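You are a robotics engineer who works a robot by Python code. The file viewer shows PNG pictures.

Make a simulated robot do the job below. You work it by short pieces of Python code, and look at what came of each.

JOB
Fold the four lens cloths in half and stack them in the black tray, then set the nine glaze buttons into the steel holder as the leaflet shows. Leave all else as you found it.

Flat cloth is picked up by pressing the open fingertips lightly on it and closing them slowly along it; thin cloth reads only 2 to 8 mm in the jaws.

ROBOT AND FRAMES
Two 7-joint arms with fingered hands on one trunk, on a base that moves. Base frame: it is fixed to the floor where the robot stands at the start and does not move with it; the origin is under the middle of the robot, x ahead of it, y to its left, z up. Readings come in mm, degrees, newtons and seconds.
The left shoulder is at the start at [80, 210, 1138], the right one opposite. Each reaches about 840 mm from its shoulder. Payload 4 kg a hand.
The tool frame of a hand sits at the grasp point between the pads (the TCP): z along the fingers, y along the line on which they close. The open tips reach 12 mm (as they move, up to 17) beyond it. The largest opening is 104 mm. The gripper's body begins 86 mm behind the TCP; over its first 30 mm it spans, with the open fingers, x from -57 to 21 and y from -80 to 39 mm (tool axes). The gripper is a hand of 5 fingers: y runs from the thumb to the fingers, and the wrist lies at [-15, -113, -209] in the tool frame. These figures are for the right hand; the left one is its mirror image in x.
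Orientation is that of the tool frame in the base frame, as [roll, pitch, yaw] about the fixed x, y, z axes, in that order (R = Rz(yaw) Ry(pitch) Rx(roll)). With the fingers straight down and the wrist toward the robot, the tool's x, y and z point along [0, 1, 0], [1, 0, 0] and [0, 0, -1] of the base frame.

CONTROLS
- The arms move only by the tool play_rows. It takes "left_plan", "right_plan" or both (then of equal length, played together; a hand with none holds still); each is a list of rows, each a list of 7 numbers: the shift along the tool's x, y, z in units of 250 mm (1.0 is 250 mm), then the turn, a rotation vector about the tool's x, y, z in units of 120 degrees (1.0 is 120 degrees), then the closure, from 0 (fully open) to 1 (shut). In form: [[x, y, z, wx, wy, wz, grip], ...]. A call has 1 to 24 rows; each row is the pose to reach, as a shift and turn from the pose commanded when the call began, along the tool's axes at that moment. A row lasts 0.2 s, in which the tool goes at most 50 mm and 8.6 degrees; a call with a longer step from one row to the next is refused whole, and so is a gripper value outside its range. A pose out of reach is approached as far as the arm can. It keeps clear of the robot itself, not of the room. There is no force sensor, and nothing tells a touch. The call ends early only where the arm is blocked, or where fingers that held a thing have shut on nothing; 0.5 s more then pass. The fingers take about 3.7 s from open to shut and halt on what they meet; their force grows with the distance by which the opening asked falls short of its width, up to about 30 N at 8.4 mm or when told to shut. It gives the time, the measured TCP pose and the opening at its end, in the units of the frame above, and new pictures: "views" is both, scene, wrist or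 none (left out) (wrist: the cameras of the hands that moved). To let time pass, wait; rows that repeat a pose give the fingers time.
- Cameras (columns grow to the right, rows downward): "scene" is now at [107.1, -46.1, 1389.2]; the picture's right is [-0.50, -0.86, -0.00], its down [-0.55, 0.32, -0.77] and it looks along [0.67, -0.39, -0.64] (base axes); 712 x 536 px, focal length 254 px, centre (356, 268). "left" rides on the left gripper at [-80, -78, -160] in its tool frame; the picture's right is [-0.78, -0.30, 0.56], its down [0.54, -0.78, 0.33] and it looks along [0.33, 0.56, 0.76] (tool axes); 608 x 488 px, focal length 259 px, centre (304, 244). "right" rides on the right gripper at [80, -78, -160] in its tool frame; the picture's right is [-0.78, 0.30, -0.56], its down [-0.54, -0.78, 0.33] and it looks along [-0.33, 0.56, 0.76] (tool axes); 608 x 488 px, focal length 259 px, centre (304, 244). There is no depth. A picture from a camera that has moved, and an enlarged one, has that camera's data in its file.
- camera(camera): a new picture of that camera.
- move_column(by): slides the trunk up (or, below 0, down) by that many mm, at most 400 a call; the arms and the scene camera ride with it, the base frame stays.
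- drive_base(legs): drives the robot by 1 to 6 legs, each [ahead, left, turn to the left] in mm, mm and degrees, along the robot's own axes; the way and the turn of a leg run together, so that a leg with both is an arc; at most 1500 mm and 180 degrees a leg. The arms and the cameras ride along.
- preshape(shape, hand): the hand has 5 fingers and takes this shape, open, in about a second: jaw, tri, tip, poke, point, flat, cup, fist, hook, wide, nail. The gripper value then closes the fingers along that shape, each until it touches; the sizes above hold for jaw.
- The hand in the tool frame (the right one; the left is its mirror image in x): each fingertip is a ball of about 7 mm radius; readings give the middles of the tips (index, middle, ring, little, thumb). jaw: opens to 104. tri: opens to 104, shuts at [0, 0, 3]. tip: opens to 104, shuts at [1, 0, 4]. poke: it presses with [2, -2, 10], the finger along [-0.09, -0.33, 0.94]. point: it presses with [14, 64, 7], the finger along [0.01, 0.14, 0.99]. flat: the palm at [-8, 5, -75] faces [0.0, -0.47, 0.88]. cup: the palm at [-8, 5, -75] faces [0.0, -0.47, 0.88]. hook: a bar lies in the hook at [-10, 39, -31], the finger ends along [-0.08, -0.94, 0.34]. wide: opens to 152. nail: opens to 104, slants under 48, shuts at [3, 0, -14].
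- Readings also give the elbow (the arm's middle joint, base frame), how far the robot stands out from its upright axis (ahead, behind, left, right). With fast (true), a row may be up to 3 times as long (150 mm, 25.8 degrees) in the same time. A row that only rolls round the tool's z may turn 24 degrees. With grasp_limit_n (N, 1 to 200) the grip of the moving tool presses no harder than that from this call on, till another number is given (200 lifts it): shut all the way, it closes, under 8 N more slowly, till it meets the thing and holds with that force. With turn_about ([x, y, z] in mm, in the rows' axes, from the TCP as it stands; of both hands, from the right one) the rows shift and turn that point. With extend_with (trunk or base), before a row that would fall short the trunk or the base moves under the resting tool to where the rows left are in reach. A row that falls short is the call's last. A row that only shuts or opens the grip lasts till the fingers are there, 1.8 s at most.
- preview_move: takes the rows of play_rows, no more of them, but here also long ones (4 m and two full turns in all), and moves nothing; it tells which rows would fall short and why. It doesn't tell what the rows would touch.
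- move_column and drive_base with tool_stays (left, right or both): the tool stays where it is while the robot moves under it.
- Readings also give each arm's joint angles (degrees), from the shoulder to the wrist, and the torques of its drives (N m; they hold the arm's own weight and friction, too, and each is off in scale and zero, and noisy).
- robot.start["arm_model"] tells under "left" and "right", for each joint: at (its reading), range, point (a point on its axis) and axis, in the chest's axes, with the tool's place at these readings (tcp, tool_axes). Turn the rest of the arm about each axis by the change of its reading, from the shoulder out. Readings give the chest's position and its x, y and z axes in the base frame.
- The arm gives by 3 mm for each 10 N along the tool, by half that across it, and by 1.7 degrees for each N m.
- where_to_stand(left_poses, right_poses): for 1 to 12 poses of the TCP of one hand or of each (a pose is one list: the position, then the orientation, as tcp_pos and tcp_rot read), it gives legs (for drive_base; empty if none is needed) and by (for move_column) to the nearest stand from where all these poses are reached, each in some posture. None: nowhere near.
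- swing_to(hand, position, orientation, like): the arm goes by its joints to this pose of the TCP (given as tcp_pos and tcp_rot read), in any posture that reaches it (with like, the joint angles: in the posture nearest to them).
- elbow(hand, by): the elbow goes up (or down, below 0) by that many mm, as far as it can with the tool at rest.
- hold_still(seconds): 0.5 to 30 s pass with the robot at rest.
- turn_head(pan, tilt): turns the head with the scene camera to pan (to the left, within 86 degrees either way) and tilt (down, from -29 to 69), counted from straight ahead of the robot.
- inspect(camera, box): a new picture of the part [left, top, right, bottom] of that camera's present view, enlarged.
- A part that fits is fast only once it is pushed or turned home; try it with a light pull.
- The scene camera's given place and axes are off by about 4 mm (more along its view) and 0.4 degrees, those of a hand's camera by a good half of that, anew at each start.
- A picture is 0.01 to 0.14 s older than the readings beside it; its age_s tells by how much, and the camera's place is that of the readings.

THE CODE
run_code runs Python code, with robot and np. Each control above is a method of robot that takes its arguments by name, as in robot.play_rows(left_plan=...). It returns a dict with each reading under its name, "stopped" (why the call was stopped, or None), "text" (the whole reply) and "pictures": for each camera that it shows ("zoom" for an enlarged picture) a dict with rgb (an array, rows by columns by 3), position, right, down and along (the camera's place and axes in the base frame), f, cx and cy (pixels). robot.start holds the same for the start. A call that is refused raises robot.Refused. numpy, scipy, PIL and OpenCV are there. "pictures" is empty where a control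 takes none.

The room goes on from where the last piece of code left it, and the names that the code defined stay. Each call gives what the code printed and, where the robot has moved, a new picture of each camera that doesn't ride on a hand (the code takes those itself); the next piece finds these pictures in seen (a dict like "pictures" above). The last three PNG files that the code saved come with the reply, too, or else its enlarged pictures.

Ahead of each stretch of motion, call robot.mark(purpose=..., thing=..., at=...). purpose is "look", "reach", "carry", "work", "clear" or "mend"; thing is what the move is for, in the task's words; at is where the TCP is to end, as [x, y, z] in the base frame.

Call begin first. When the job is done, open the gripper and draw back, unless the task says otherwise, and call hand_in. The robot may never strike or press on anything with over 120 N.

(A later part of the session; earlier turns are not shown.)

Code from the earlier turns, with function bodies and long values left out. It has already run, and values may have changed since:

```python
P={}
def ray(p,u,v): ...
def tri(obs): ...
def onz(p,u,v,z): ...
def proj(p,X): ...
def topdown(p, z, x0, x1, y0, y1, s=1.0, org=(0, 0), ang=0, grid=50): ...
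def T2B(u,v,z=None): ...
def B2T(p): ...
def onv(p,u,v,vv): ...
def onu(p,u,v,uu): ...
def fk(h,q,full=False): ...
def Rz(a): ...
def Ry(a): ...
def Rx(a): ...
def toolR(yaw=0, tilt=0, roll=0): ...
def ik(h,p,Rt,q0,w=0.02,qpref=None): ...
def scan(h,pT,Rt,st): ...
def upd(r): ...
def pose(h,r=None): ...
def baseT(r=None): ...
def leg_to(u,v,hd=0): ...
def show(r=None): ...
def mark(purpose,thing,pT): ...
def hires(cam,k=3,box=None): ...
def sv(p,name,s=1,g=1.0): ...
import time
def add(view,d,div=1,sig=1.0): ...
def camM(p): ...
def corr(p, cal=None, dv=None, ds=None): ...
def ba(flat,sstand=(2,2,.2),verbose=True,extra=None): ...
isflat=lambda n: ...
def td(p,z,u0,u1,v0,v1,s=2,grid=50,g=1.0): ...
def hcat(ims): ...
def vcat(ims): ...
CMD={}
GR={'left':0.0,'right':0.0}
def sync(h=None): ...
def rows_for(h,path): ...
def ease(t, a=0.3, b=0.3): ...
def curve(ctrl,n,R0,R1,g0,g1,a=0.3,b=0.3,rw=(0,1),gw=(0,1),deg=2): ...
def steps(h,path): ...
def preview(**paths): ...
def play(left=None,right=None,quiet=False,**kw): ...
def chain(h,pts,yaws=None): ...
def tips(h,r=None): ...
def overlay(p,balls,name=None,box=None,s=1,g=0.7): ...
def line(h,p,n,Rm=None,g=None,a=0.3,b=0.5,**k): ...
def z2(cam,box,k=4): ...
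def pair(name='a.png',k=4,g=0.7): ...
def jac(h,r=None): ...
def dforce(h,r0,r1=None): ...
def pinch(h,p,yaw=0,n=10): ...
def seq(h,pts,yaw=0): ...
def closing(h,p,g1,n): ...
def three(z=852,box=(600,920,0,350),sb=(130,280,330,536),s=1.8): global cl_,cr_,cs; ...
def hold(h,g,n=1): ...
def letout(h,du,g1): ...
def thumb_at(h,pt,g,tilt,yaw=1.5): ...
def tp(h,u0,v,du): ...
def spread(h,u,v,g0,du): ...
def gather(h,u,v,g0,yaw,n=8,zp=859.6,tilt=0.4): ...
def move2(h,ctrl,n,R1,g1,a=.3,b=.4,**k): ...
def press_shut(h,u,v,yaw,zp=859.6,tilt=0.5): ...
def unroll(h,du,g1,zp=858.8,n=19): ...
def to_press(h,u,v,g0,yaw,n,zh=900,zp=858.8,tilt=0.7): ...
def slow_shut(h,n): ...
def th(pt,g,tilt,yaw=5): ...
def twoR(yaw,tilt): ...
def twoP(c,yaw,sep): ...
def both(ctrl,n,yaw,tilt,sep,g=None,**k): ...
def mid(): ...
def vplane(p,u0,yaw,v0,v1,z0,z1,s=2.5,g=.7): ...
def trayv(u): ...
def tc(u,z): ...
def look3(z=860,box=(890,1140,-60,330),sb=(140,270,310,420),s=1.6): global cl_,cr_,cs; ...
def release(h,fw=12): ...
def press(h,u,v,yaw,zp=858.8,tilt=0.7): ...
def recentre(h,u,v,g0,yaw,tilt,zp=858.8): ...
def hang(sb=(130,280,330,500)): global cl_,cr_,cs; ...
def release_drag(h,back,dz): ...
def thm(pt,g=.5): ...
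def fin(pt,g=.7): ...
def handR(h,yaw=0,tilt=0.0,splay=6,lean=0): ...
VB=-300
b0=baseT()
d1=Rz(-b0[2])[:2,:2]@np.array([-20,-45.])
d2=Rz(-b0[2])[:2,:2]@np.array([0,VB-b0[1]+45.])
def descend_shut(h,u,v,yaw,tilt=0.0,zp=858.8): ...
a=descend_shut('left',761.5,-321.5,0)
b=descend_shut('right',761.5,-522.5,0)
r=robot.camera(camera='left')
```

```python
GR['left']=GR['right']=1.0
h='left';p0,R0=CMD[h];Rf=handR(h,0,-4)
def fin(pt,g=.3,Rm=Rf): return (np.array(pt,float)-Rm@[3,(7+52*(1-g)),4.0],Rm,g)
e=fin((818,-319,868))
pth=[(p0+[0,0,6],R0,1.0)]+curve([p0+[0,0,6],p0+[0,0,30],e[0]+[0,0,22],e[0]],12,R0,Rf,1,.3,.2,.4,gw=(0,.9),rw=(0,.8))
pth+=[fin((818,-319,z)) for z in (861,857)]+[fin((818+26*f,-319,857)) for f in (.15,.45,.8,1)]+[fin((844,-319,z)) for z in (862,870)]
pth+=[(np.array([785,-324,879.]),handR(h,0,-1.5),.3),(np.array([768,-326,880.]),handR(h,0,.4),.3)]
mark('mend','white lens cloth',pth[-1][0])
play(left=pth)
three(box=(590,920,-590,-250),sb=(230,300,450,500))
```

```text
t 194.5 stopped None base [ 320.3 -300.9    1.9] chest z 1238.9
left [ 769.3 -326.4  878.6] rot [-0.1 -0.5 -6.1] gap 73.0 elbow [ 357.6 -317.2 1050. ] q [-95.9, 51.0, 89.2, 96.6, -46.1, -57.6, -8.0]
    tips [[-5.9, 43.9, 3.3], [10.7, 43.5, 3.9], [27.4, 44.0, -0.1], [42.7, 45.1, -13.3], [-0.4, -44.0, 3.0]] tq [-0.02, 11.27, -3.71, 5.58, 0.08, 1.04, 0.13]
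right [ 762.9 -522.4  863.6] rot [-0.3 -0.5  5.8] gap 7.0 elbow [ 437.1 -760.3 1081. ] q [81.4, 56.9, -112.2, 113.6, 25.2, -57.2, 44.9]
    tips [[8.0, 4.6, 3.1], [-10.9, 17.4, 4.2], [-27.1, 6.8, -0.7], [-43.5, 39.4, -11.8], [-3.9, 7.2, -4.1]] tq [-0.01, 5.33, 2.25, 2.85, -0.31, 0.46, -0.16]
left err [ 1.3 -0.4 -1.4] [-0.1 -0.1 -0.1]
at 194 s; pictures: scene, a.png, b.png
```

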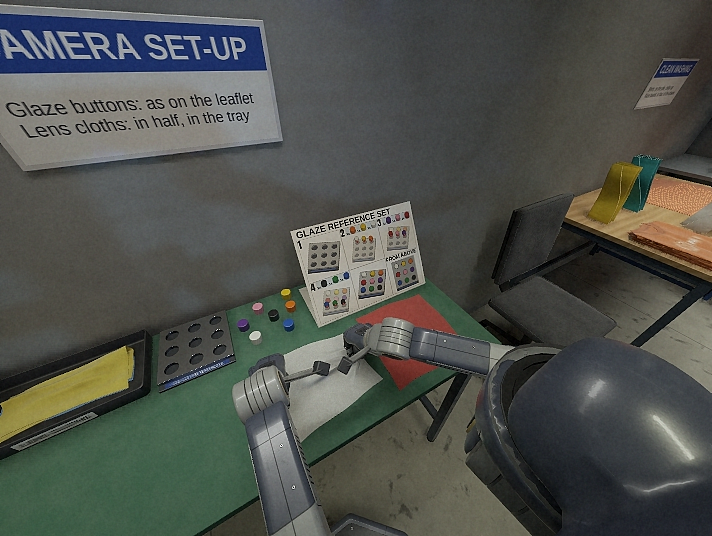

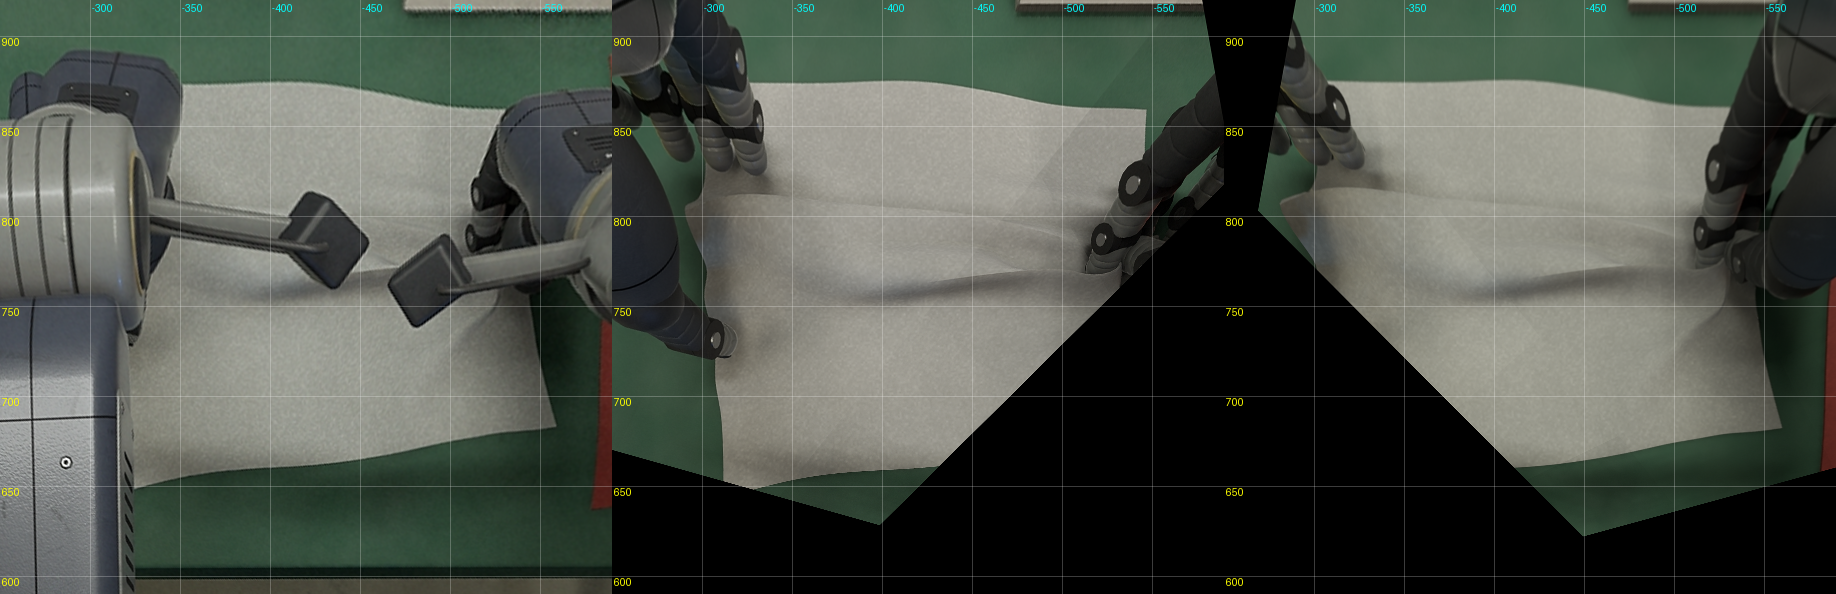

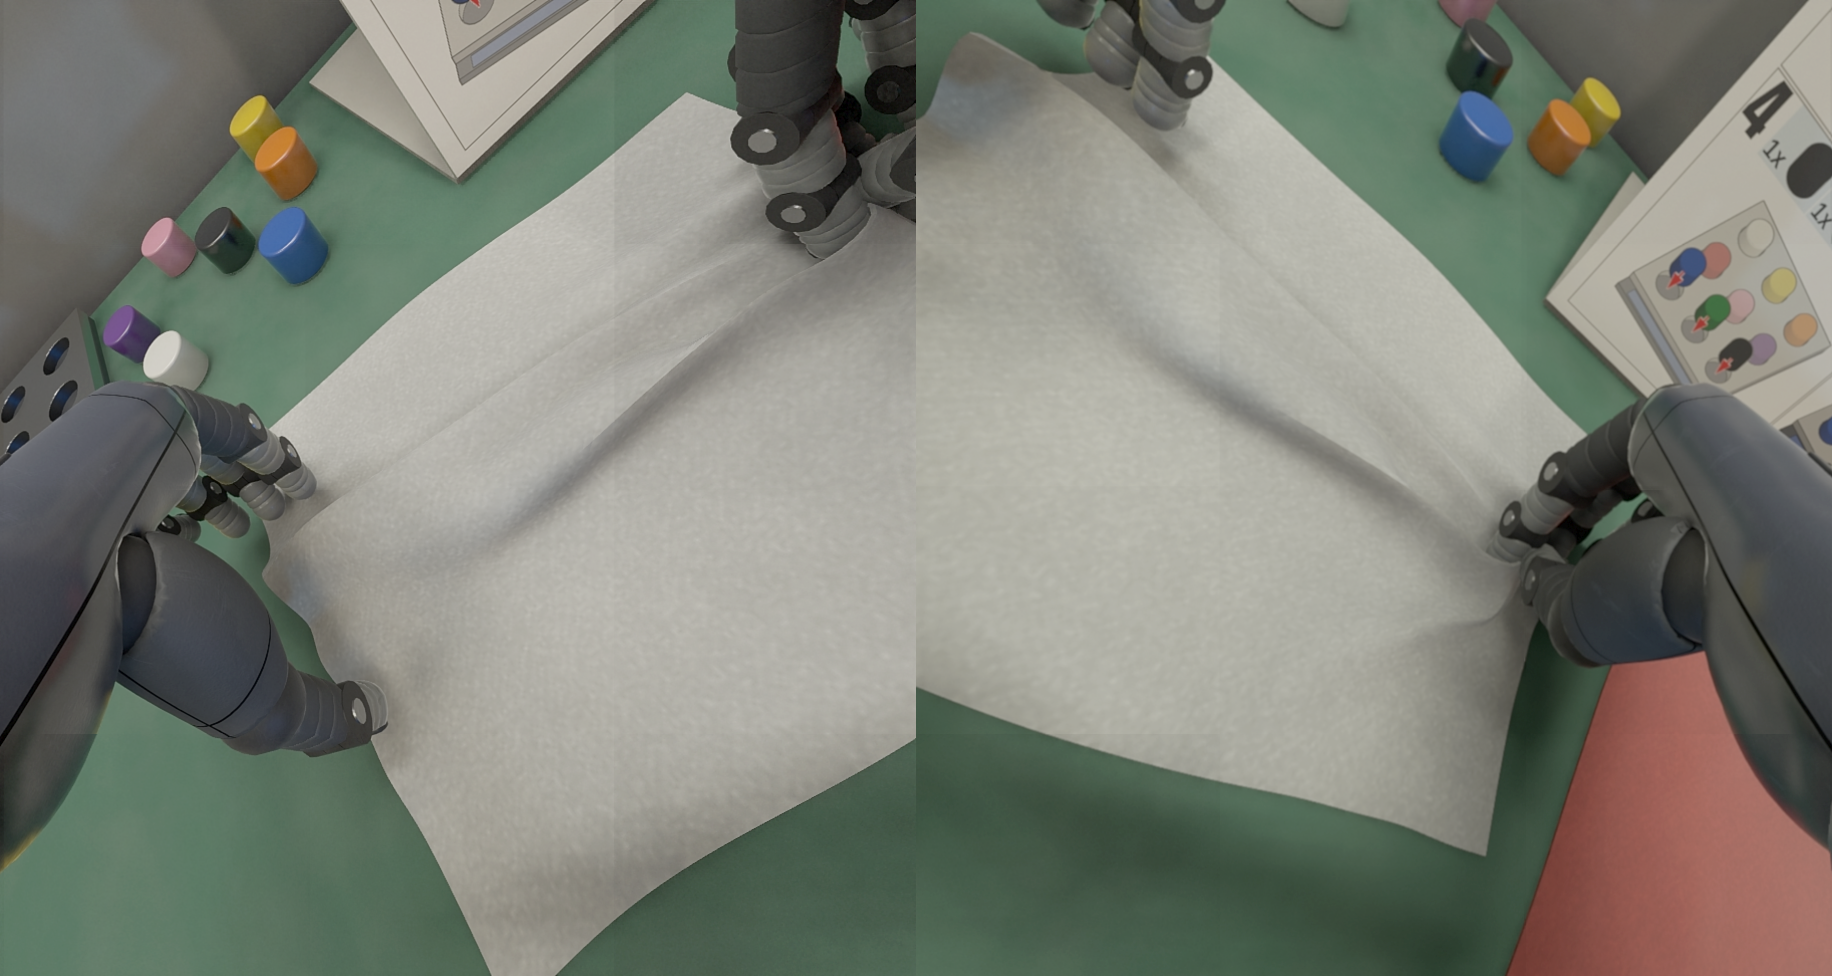

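```python
sync('left')
h='left';R1=handR(h,0,0.6);u,v,zp=764,-327.5,859.8;g0=.33
a=[(np.array([u+2,v+.5,876.]),R1,g0)]+[(np.array([u,v,z]),R1,g0) for z in (870,865,861.5,zp)]+[(np.array([u,v,zp]),R1,1)]*2
r=preview(left=a)
if 'every row is in reach' in r['text']:
    mark('work','white lens cloth',a[-1][0])
    play(left=a)
    for h in ['left','right']: print(h,tips(h)[[0,1,4]].ravel())
    time.sleep(3.8)
    three(box=(590,920,-590,-250),sb=(230,300,450,500))
```

```text
{'left': array([6.3, 0.2])} every row is in reach
left fingertips at the last pose, as now bent (base frame): [[625.0, -612.0, 856.0], [633.0, -597.0, 856.0], [640.0, -583.0, 860.0], [649.0, -569.0, 873.0], [550.0, -566.0, 856.0]]
t 198.7 stopped None base [ 320.3 -300.9    1.9] chest z 1237.6
left [ 765.  -328.1  862.2] rot [-0.1 -0.9 -5.9] gap 14.7 elbow [ 350.4 -312.6 1045. ] q [-97.7, 49.9, 91.6, 95.5, -45.7, -54.7, -6.6]
    tips [[-5.4, 8.1, 3.8], [11.5, 16.2, 1.2], [26.3, 12.7, -0.6], [43.2, 14.8, -11.1], [1.0, 2.7, -3.4]] tq [0.51, 8.7, -1.72, 4.58, -0.87, 0.02, -0.07]
right [ 762.8 -522.5  863.7] rot [-0.3 -0.5  5.8] gap 7.0 elbow [ 437.1 -760.3 1081. ] q [81.4, 57.0, -112.0, 113.7, 25.4, -57.3, 44.9]
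    tips [[8.0, 4.6, 3.1], [-10.9, 17.4, 4.2], [-27.1, 6.8, -0.7], [-43.5, 39.4, -11.8], [-3.9, 7.2, -4.1]] tq [-0.04, 5.62, 2.09, 2.84, -0.24, 0.41, -0.14]
left err [ 1.  -0.6  2.4] [-0.1 -0.3  0.1]
left [ 772.6 -334.3  858.5  782.3 -318.3  861.2  767.8 -327.4  865.6]
right [ 766.6 -514.1  860.6  781.3 -531.6  859.7  770.4 -525.6  867.9]
at 199 s; pictures: scene, a.png, b.png
```

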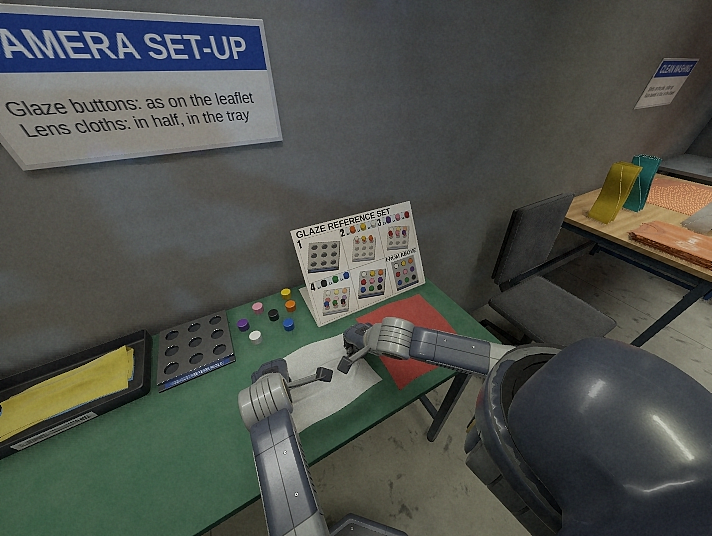

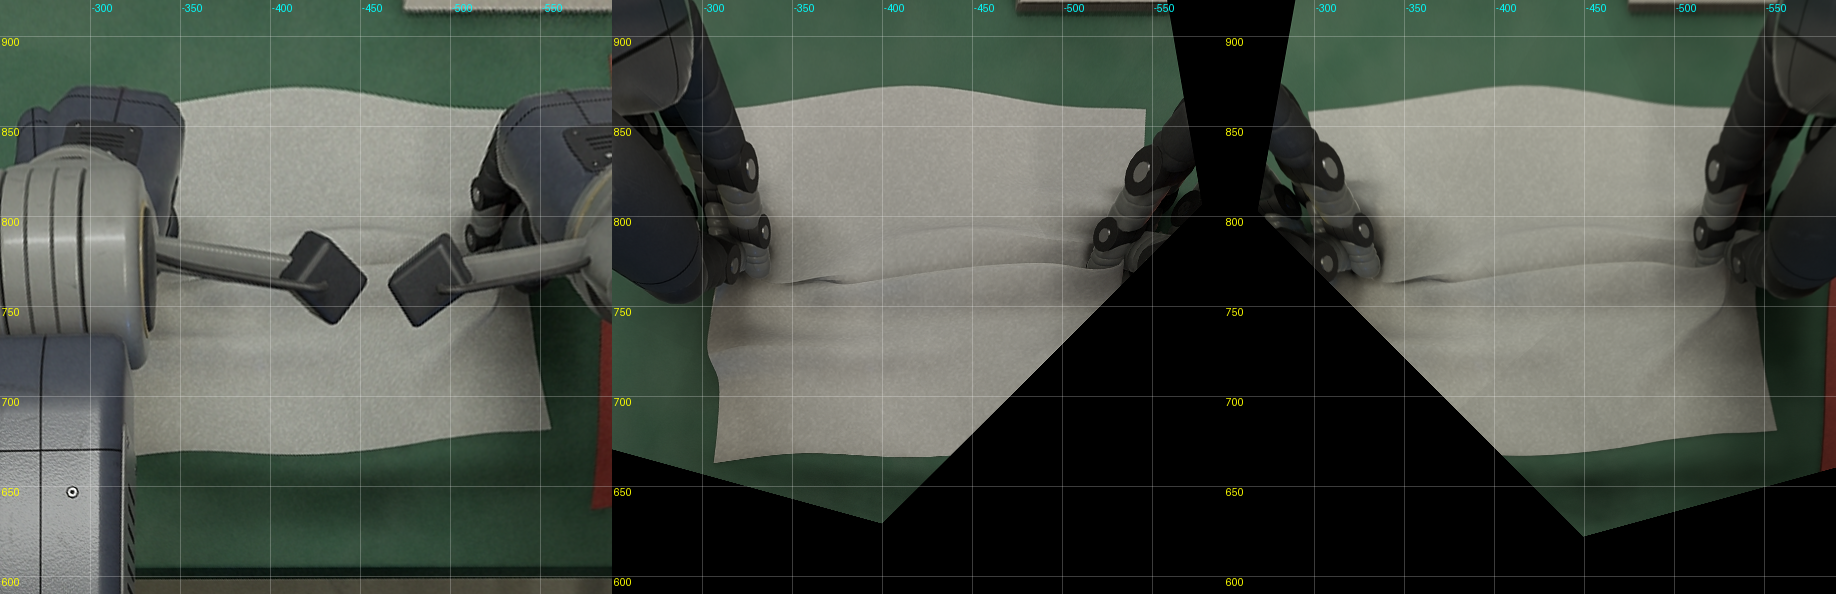

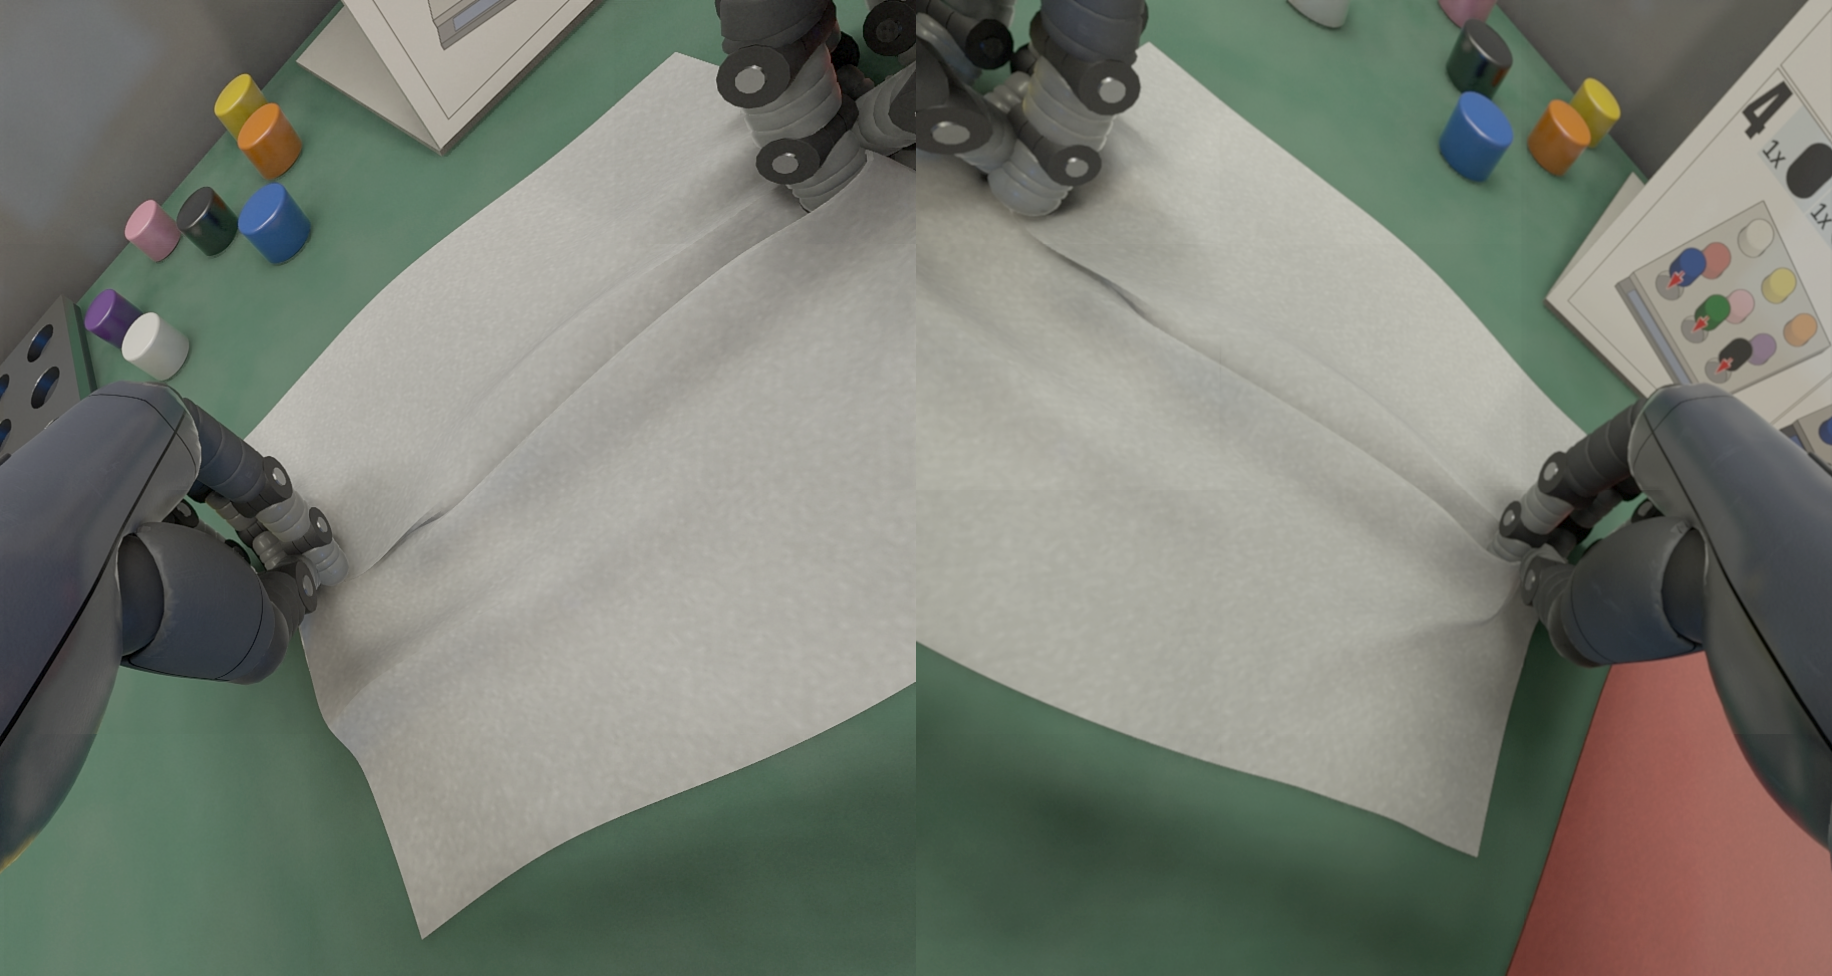

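```python
sync();print(mid(),np.linalg.norm(CMD['left'][0]-CMD['right'][0]))
sepW=196
pa=both([(764,-425,1000),(790,-260,1008),(815,-222,1005)],18,2.4,0.7,sepW,a=.45,b=.3,rw=(.25,.9))
r=preview(**pa)
if 'every row is in reach' in r['text']:
    mark('carry','white lens cloth',pa['left'][-1][0])
    play(**pa);hang()
```

```text
[ 763.9 -425.3  863. ] 194.40036008197103
{'left': array([22.6,  0.2]), 'right': array([22.6,  0.3])} every row is in reach
left fingertips at the last pose, as now bent (base frame): [[708.0, -422.0, 1000.0], [726.0, -411.0, 1001.0], [726.0, -393.0, 1002.0], [735.0, -380.0, 1015.0], [713.0, -414.0, 1007.0]]
right fingertips at the last pose, as now bent (base frame): [[650.0, -594.0, 999.0], [657.0, -615.0, 999.0], [644.0, -628.0, 1002.0], [672.0, -651.0, 1015.0], [649.0, -606.0, 1006.0]]
t 204.1 stopped None base [ 320.3 -300.9    1.9] chest z 1238.5
left [ 810.4 -124.  1002.7] rot [ 0.2 -0.2 -3.9] gap 4.0 elbow [ 521.8 -324.  1108. ] q [-59.6, 64.9, 78.4, 112.0, -41.1, -84.7, -48.8]
    tips [[-5.2, -0.8, 1.9], [11.7, 16.6, 2.5], [26.8, 5.0, 0.8], [42.8, 7.3, -12.2], [3.3, 7.8, -3.6]] tq [0.22, 12.41, -3.95, 3.29, 0.81, 0.67, 0.1]
right [ 819.  -319.9 1002.3] rot [ 0.1 -0.6  8.4] gap 5.8 elbow [ 659.9 -641.4 1145. ] q [26.4, 72.4, -82.1, 104.8, 39.7, -87.1, 66.4]
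    tips [[8.2, 2.7, 2.0], [-11.8, 16.6, 4.7], [-27.5, 6.0, 0.2], [-43.5, 39.4, -11.8], [-5.4, 8.4, -5.2]] tq [0.45, 8.42, 3.71, 1.87, -0.73, 0.24, -0.08]
left err [-0.5  0.1 -2.3] [ 0.2  0.5 -0.3]
right err [-0.1 -0.  -2.7] [0.1 0.1 0. ]
at 205 s; pictures: scene, a.png, b.png
```

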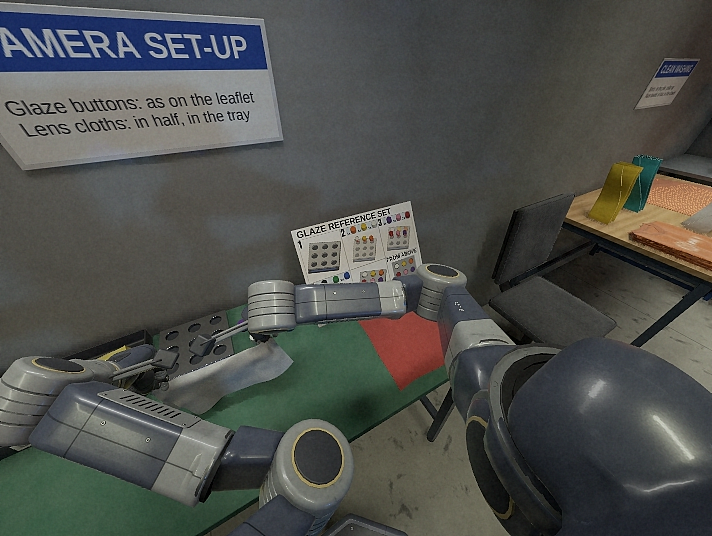

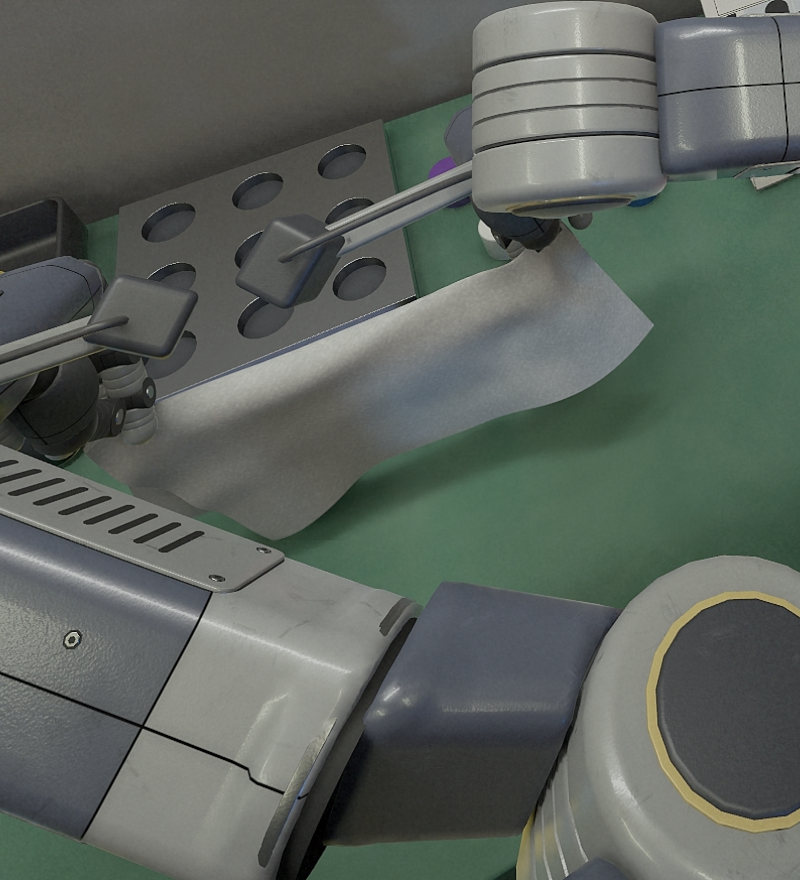

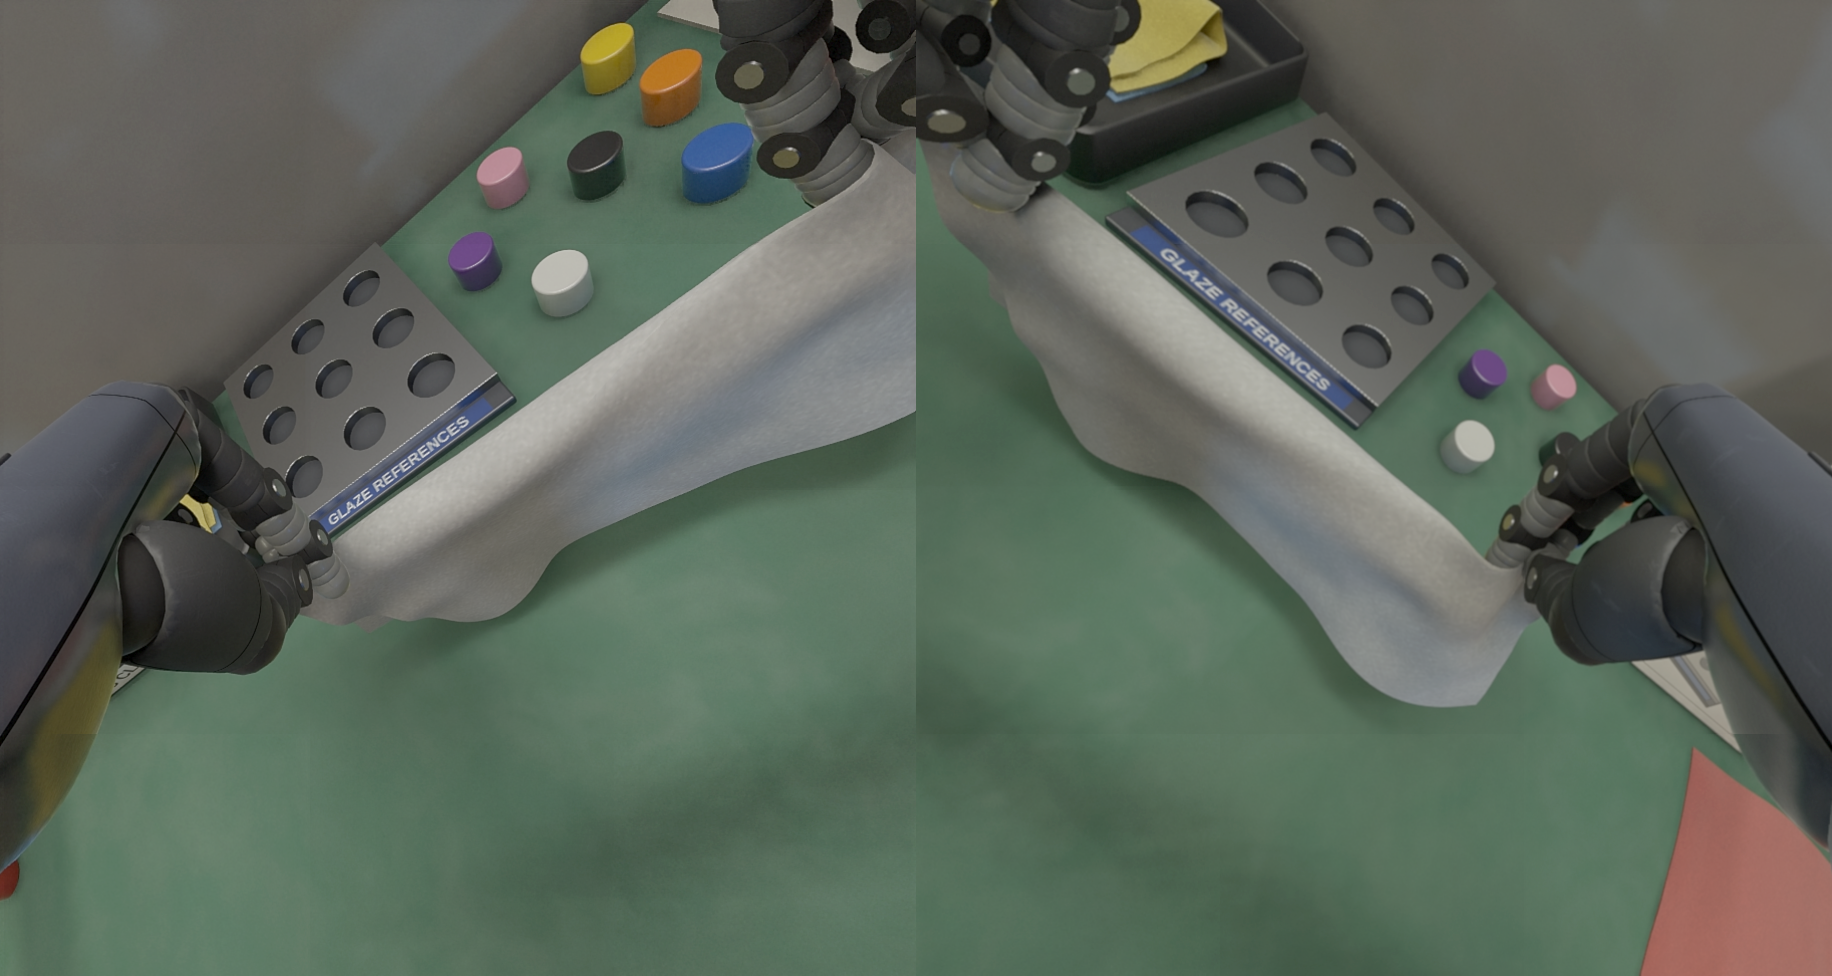

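```python
P['l4']=hires('left',5,(250,0,540,270));P['r4']=hires('right',5,(85,45,350,250))
b0=baseT()
d1=Rz(-b0[2])[:2,:2]@np.array([1,-5-b0[1]]);d2=Rz(-b0[2])[:2,:2]@np.array([12,50.])
mark('carry','white lens cloth',(824,222,1003))
r=upd(robot.drive_base(legs=[[float(d1[0]),float(d1[1]),0],[float(d2[0]),float(d2[1]),0]]));show();sync();hang()
```

```text
t 207.8 stopped None base [331.1  43.8   2.1] chest z 1238.5
left [ 822.   223.3 1002.1] rot [ 0.1 -0.2 -3.3] gap 4.0 elbow [ 532.2   20.2 1108. ] q [-59.9, 64.9, 78.5, 112.1, -41.3, -84.4, -48.2]
    tips [[-5.2, -0.8, 1.9], [11.7, 16.6, 2.5], [26.8, 5.0, 0.8], [42.8, 7.3, -12.2], [3.3, 7.8, -3.6]] tq [-0.02, 12.58, -4.07, 3.34, 0.86, 0.56, 0.05]
right [ 831.6   27.6 1001.9] rot [ 0.  -0.5  8.5] gap 5.8 elbow [ 672.8 -295.1 1145. ] q [26.3, 72.4, -82.1, 104.7, 39.7, -87.1, 66.4]
    tips [[8.2, 2.7, 2.0], [-11.8, 16.6, 4.7], [-27.5, 6.0, 0.2], [-43.5, 39.4, -11.8], [-5.4, 8.4, -5.2]] tq [0.81, 9.92, 3.2, 1.88, -0.68, 0.14, -0.06]
at 210 s; pictures: scene, a.png, b.png
```

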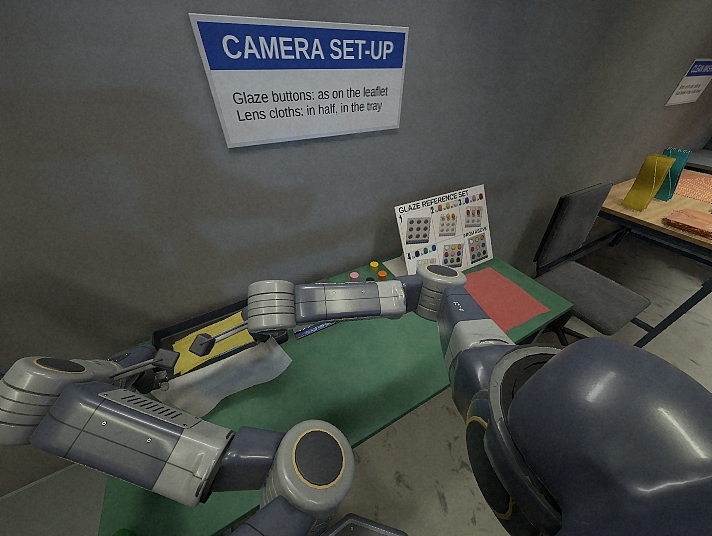

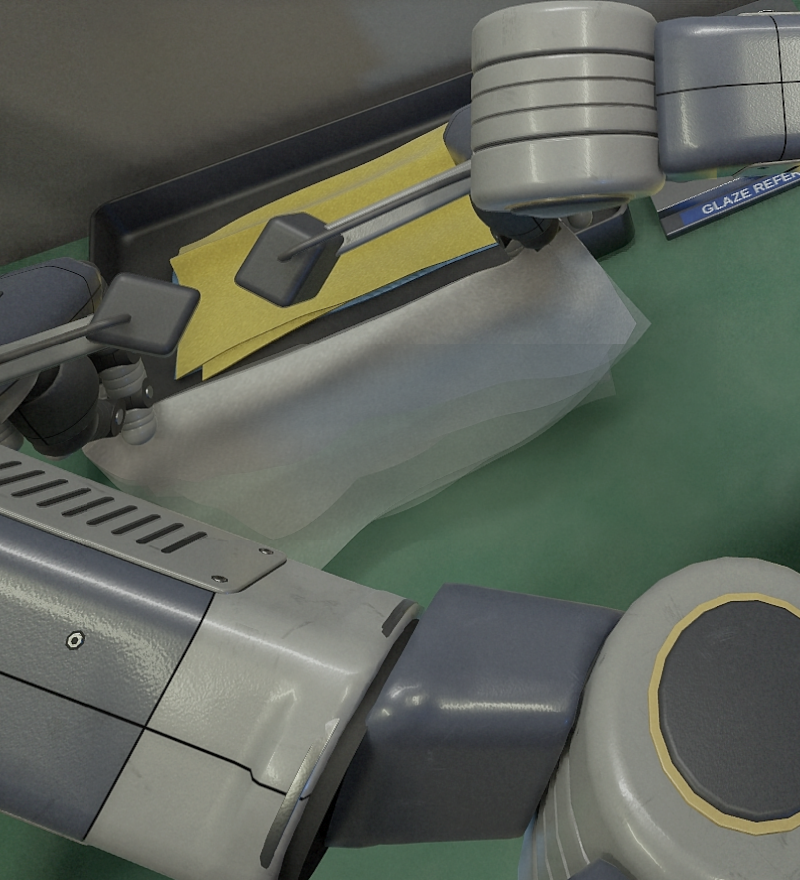

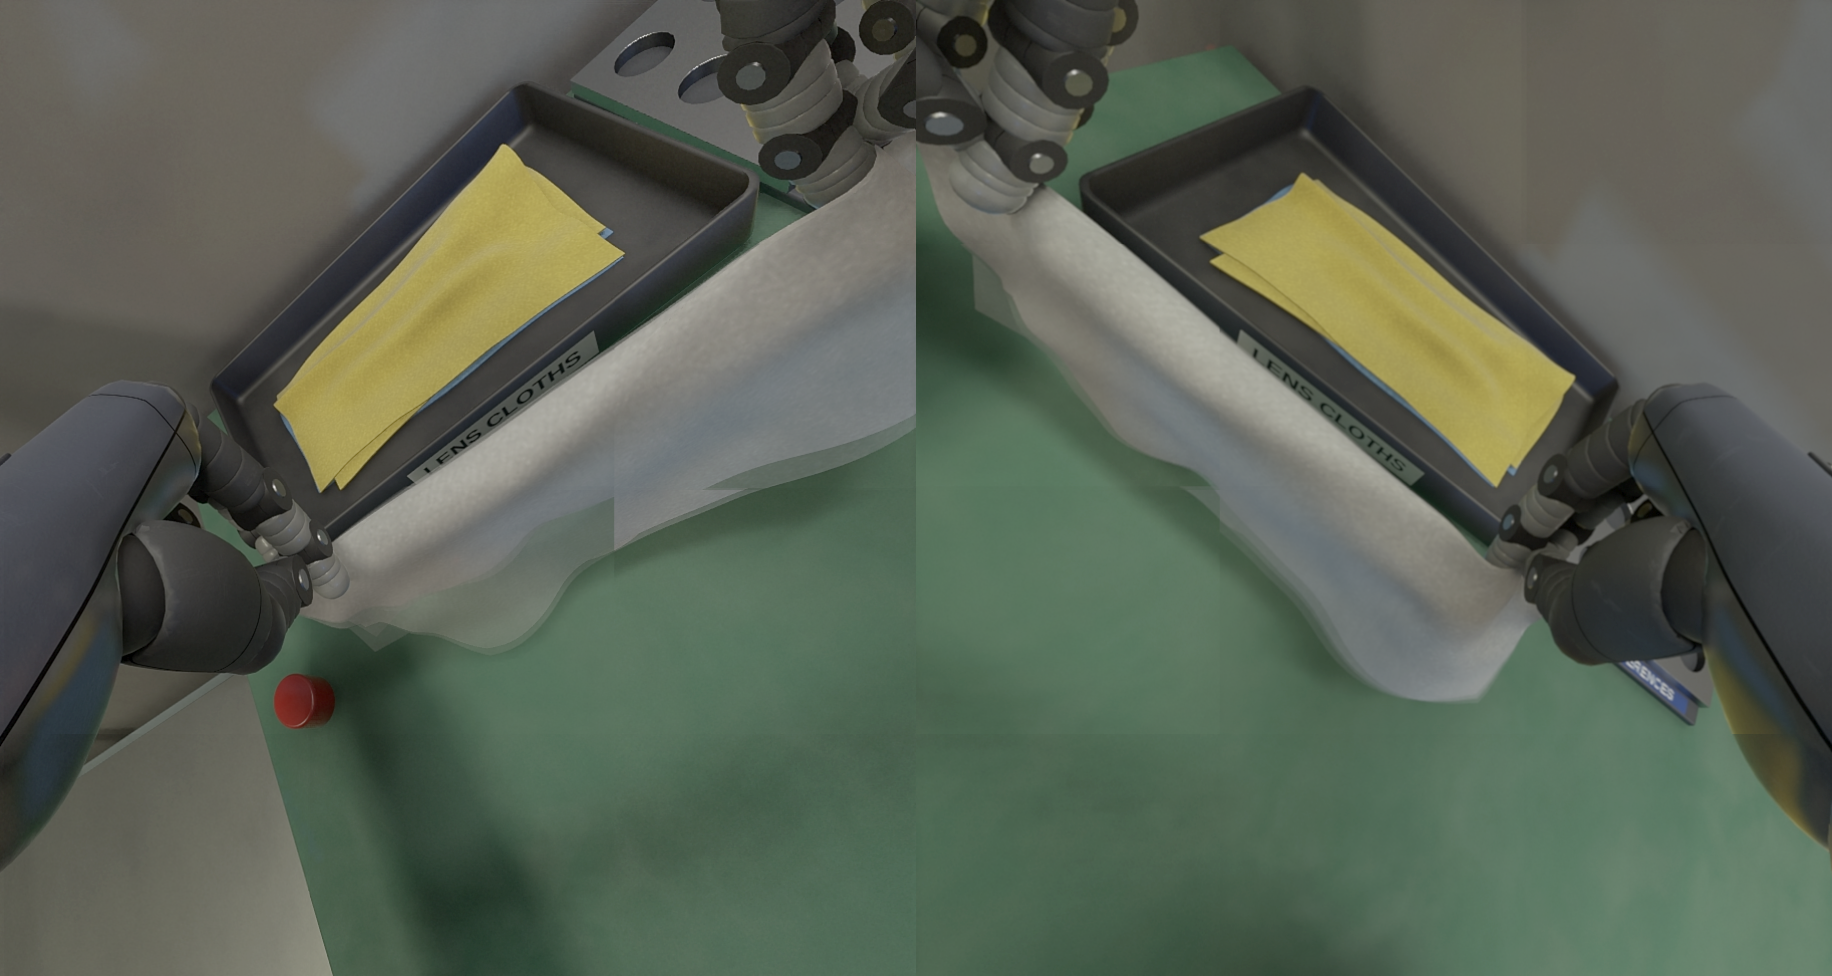

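```python
show()
hang()
z=robot.inspect(camera='scene',box=[340,90,459,179])['pictures']['zoom'];z['cam']='scene';P['post']=z;sv(z,'c.png')
print(tri([(corr(P['s0']),914/2,162/2),(corr(P['r1']),1361,33)]))
```

```text
t 207.8 stopped None base [331.1  43.8   2.1] chest z 1238.5
left [ 822.   223.3 1002.1] rot [ 0.1 -0.2 -3.3] gap 4.0 elbow [ 532.2   20.2 1108. ] q [-59.9, 64.9, 78.5, 112.1, -41.3, -84.4, -48.2]
    tips [[-5.2, -0.8, 1.9], [11.7, 16.6, 2.5], [26.8, 5.0, 0.8], [42.8, 7.3, -12.2], [3.3, 7.8, -3.6]] tq [-0.02, 12.58, -4.07, 3.34, 0.86, 0.56, 0.05]
right [ 831.6   27.6 1001.9] rot [ 0.  -0.5  8.5] gap 5.8 elbow [ 672.8 -295.1 1145. ] q [26.3, 72.4, -82.1, 104.7, 39.7, -87.1, 66.4]
    tips [[8.2, 2.7, 2.0], [-11.8, 16.6, 4.7], [-27.5, 6.0, 0.2], [-43.5, 39.4, -11.8], [-5.4, 8.4, -5.2]] tq [0.81, 9.92, 3.2, 1.88, -0.68, 0.14, -0.06]
(array([1139.7, -515.2, 1334.6]), [0.1, 0.1])
at 212 s; pictures: a.png, b.png, c.png
```

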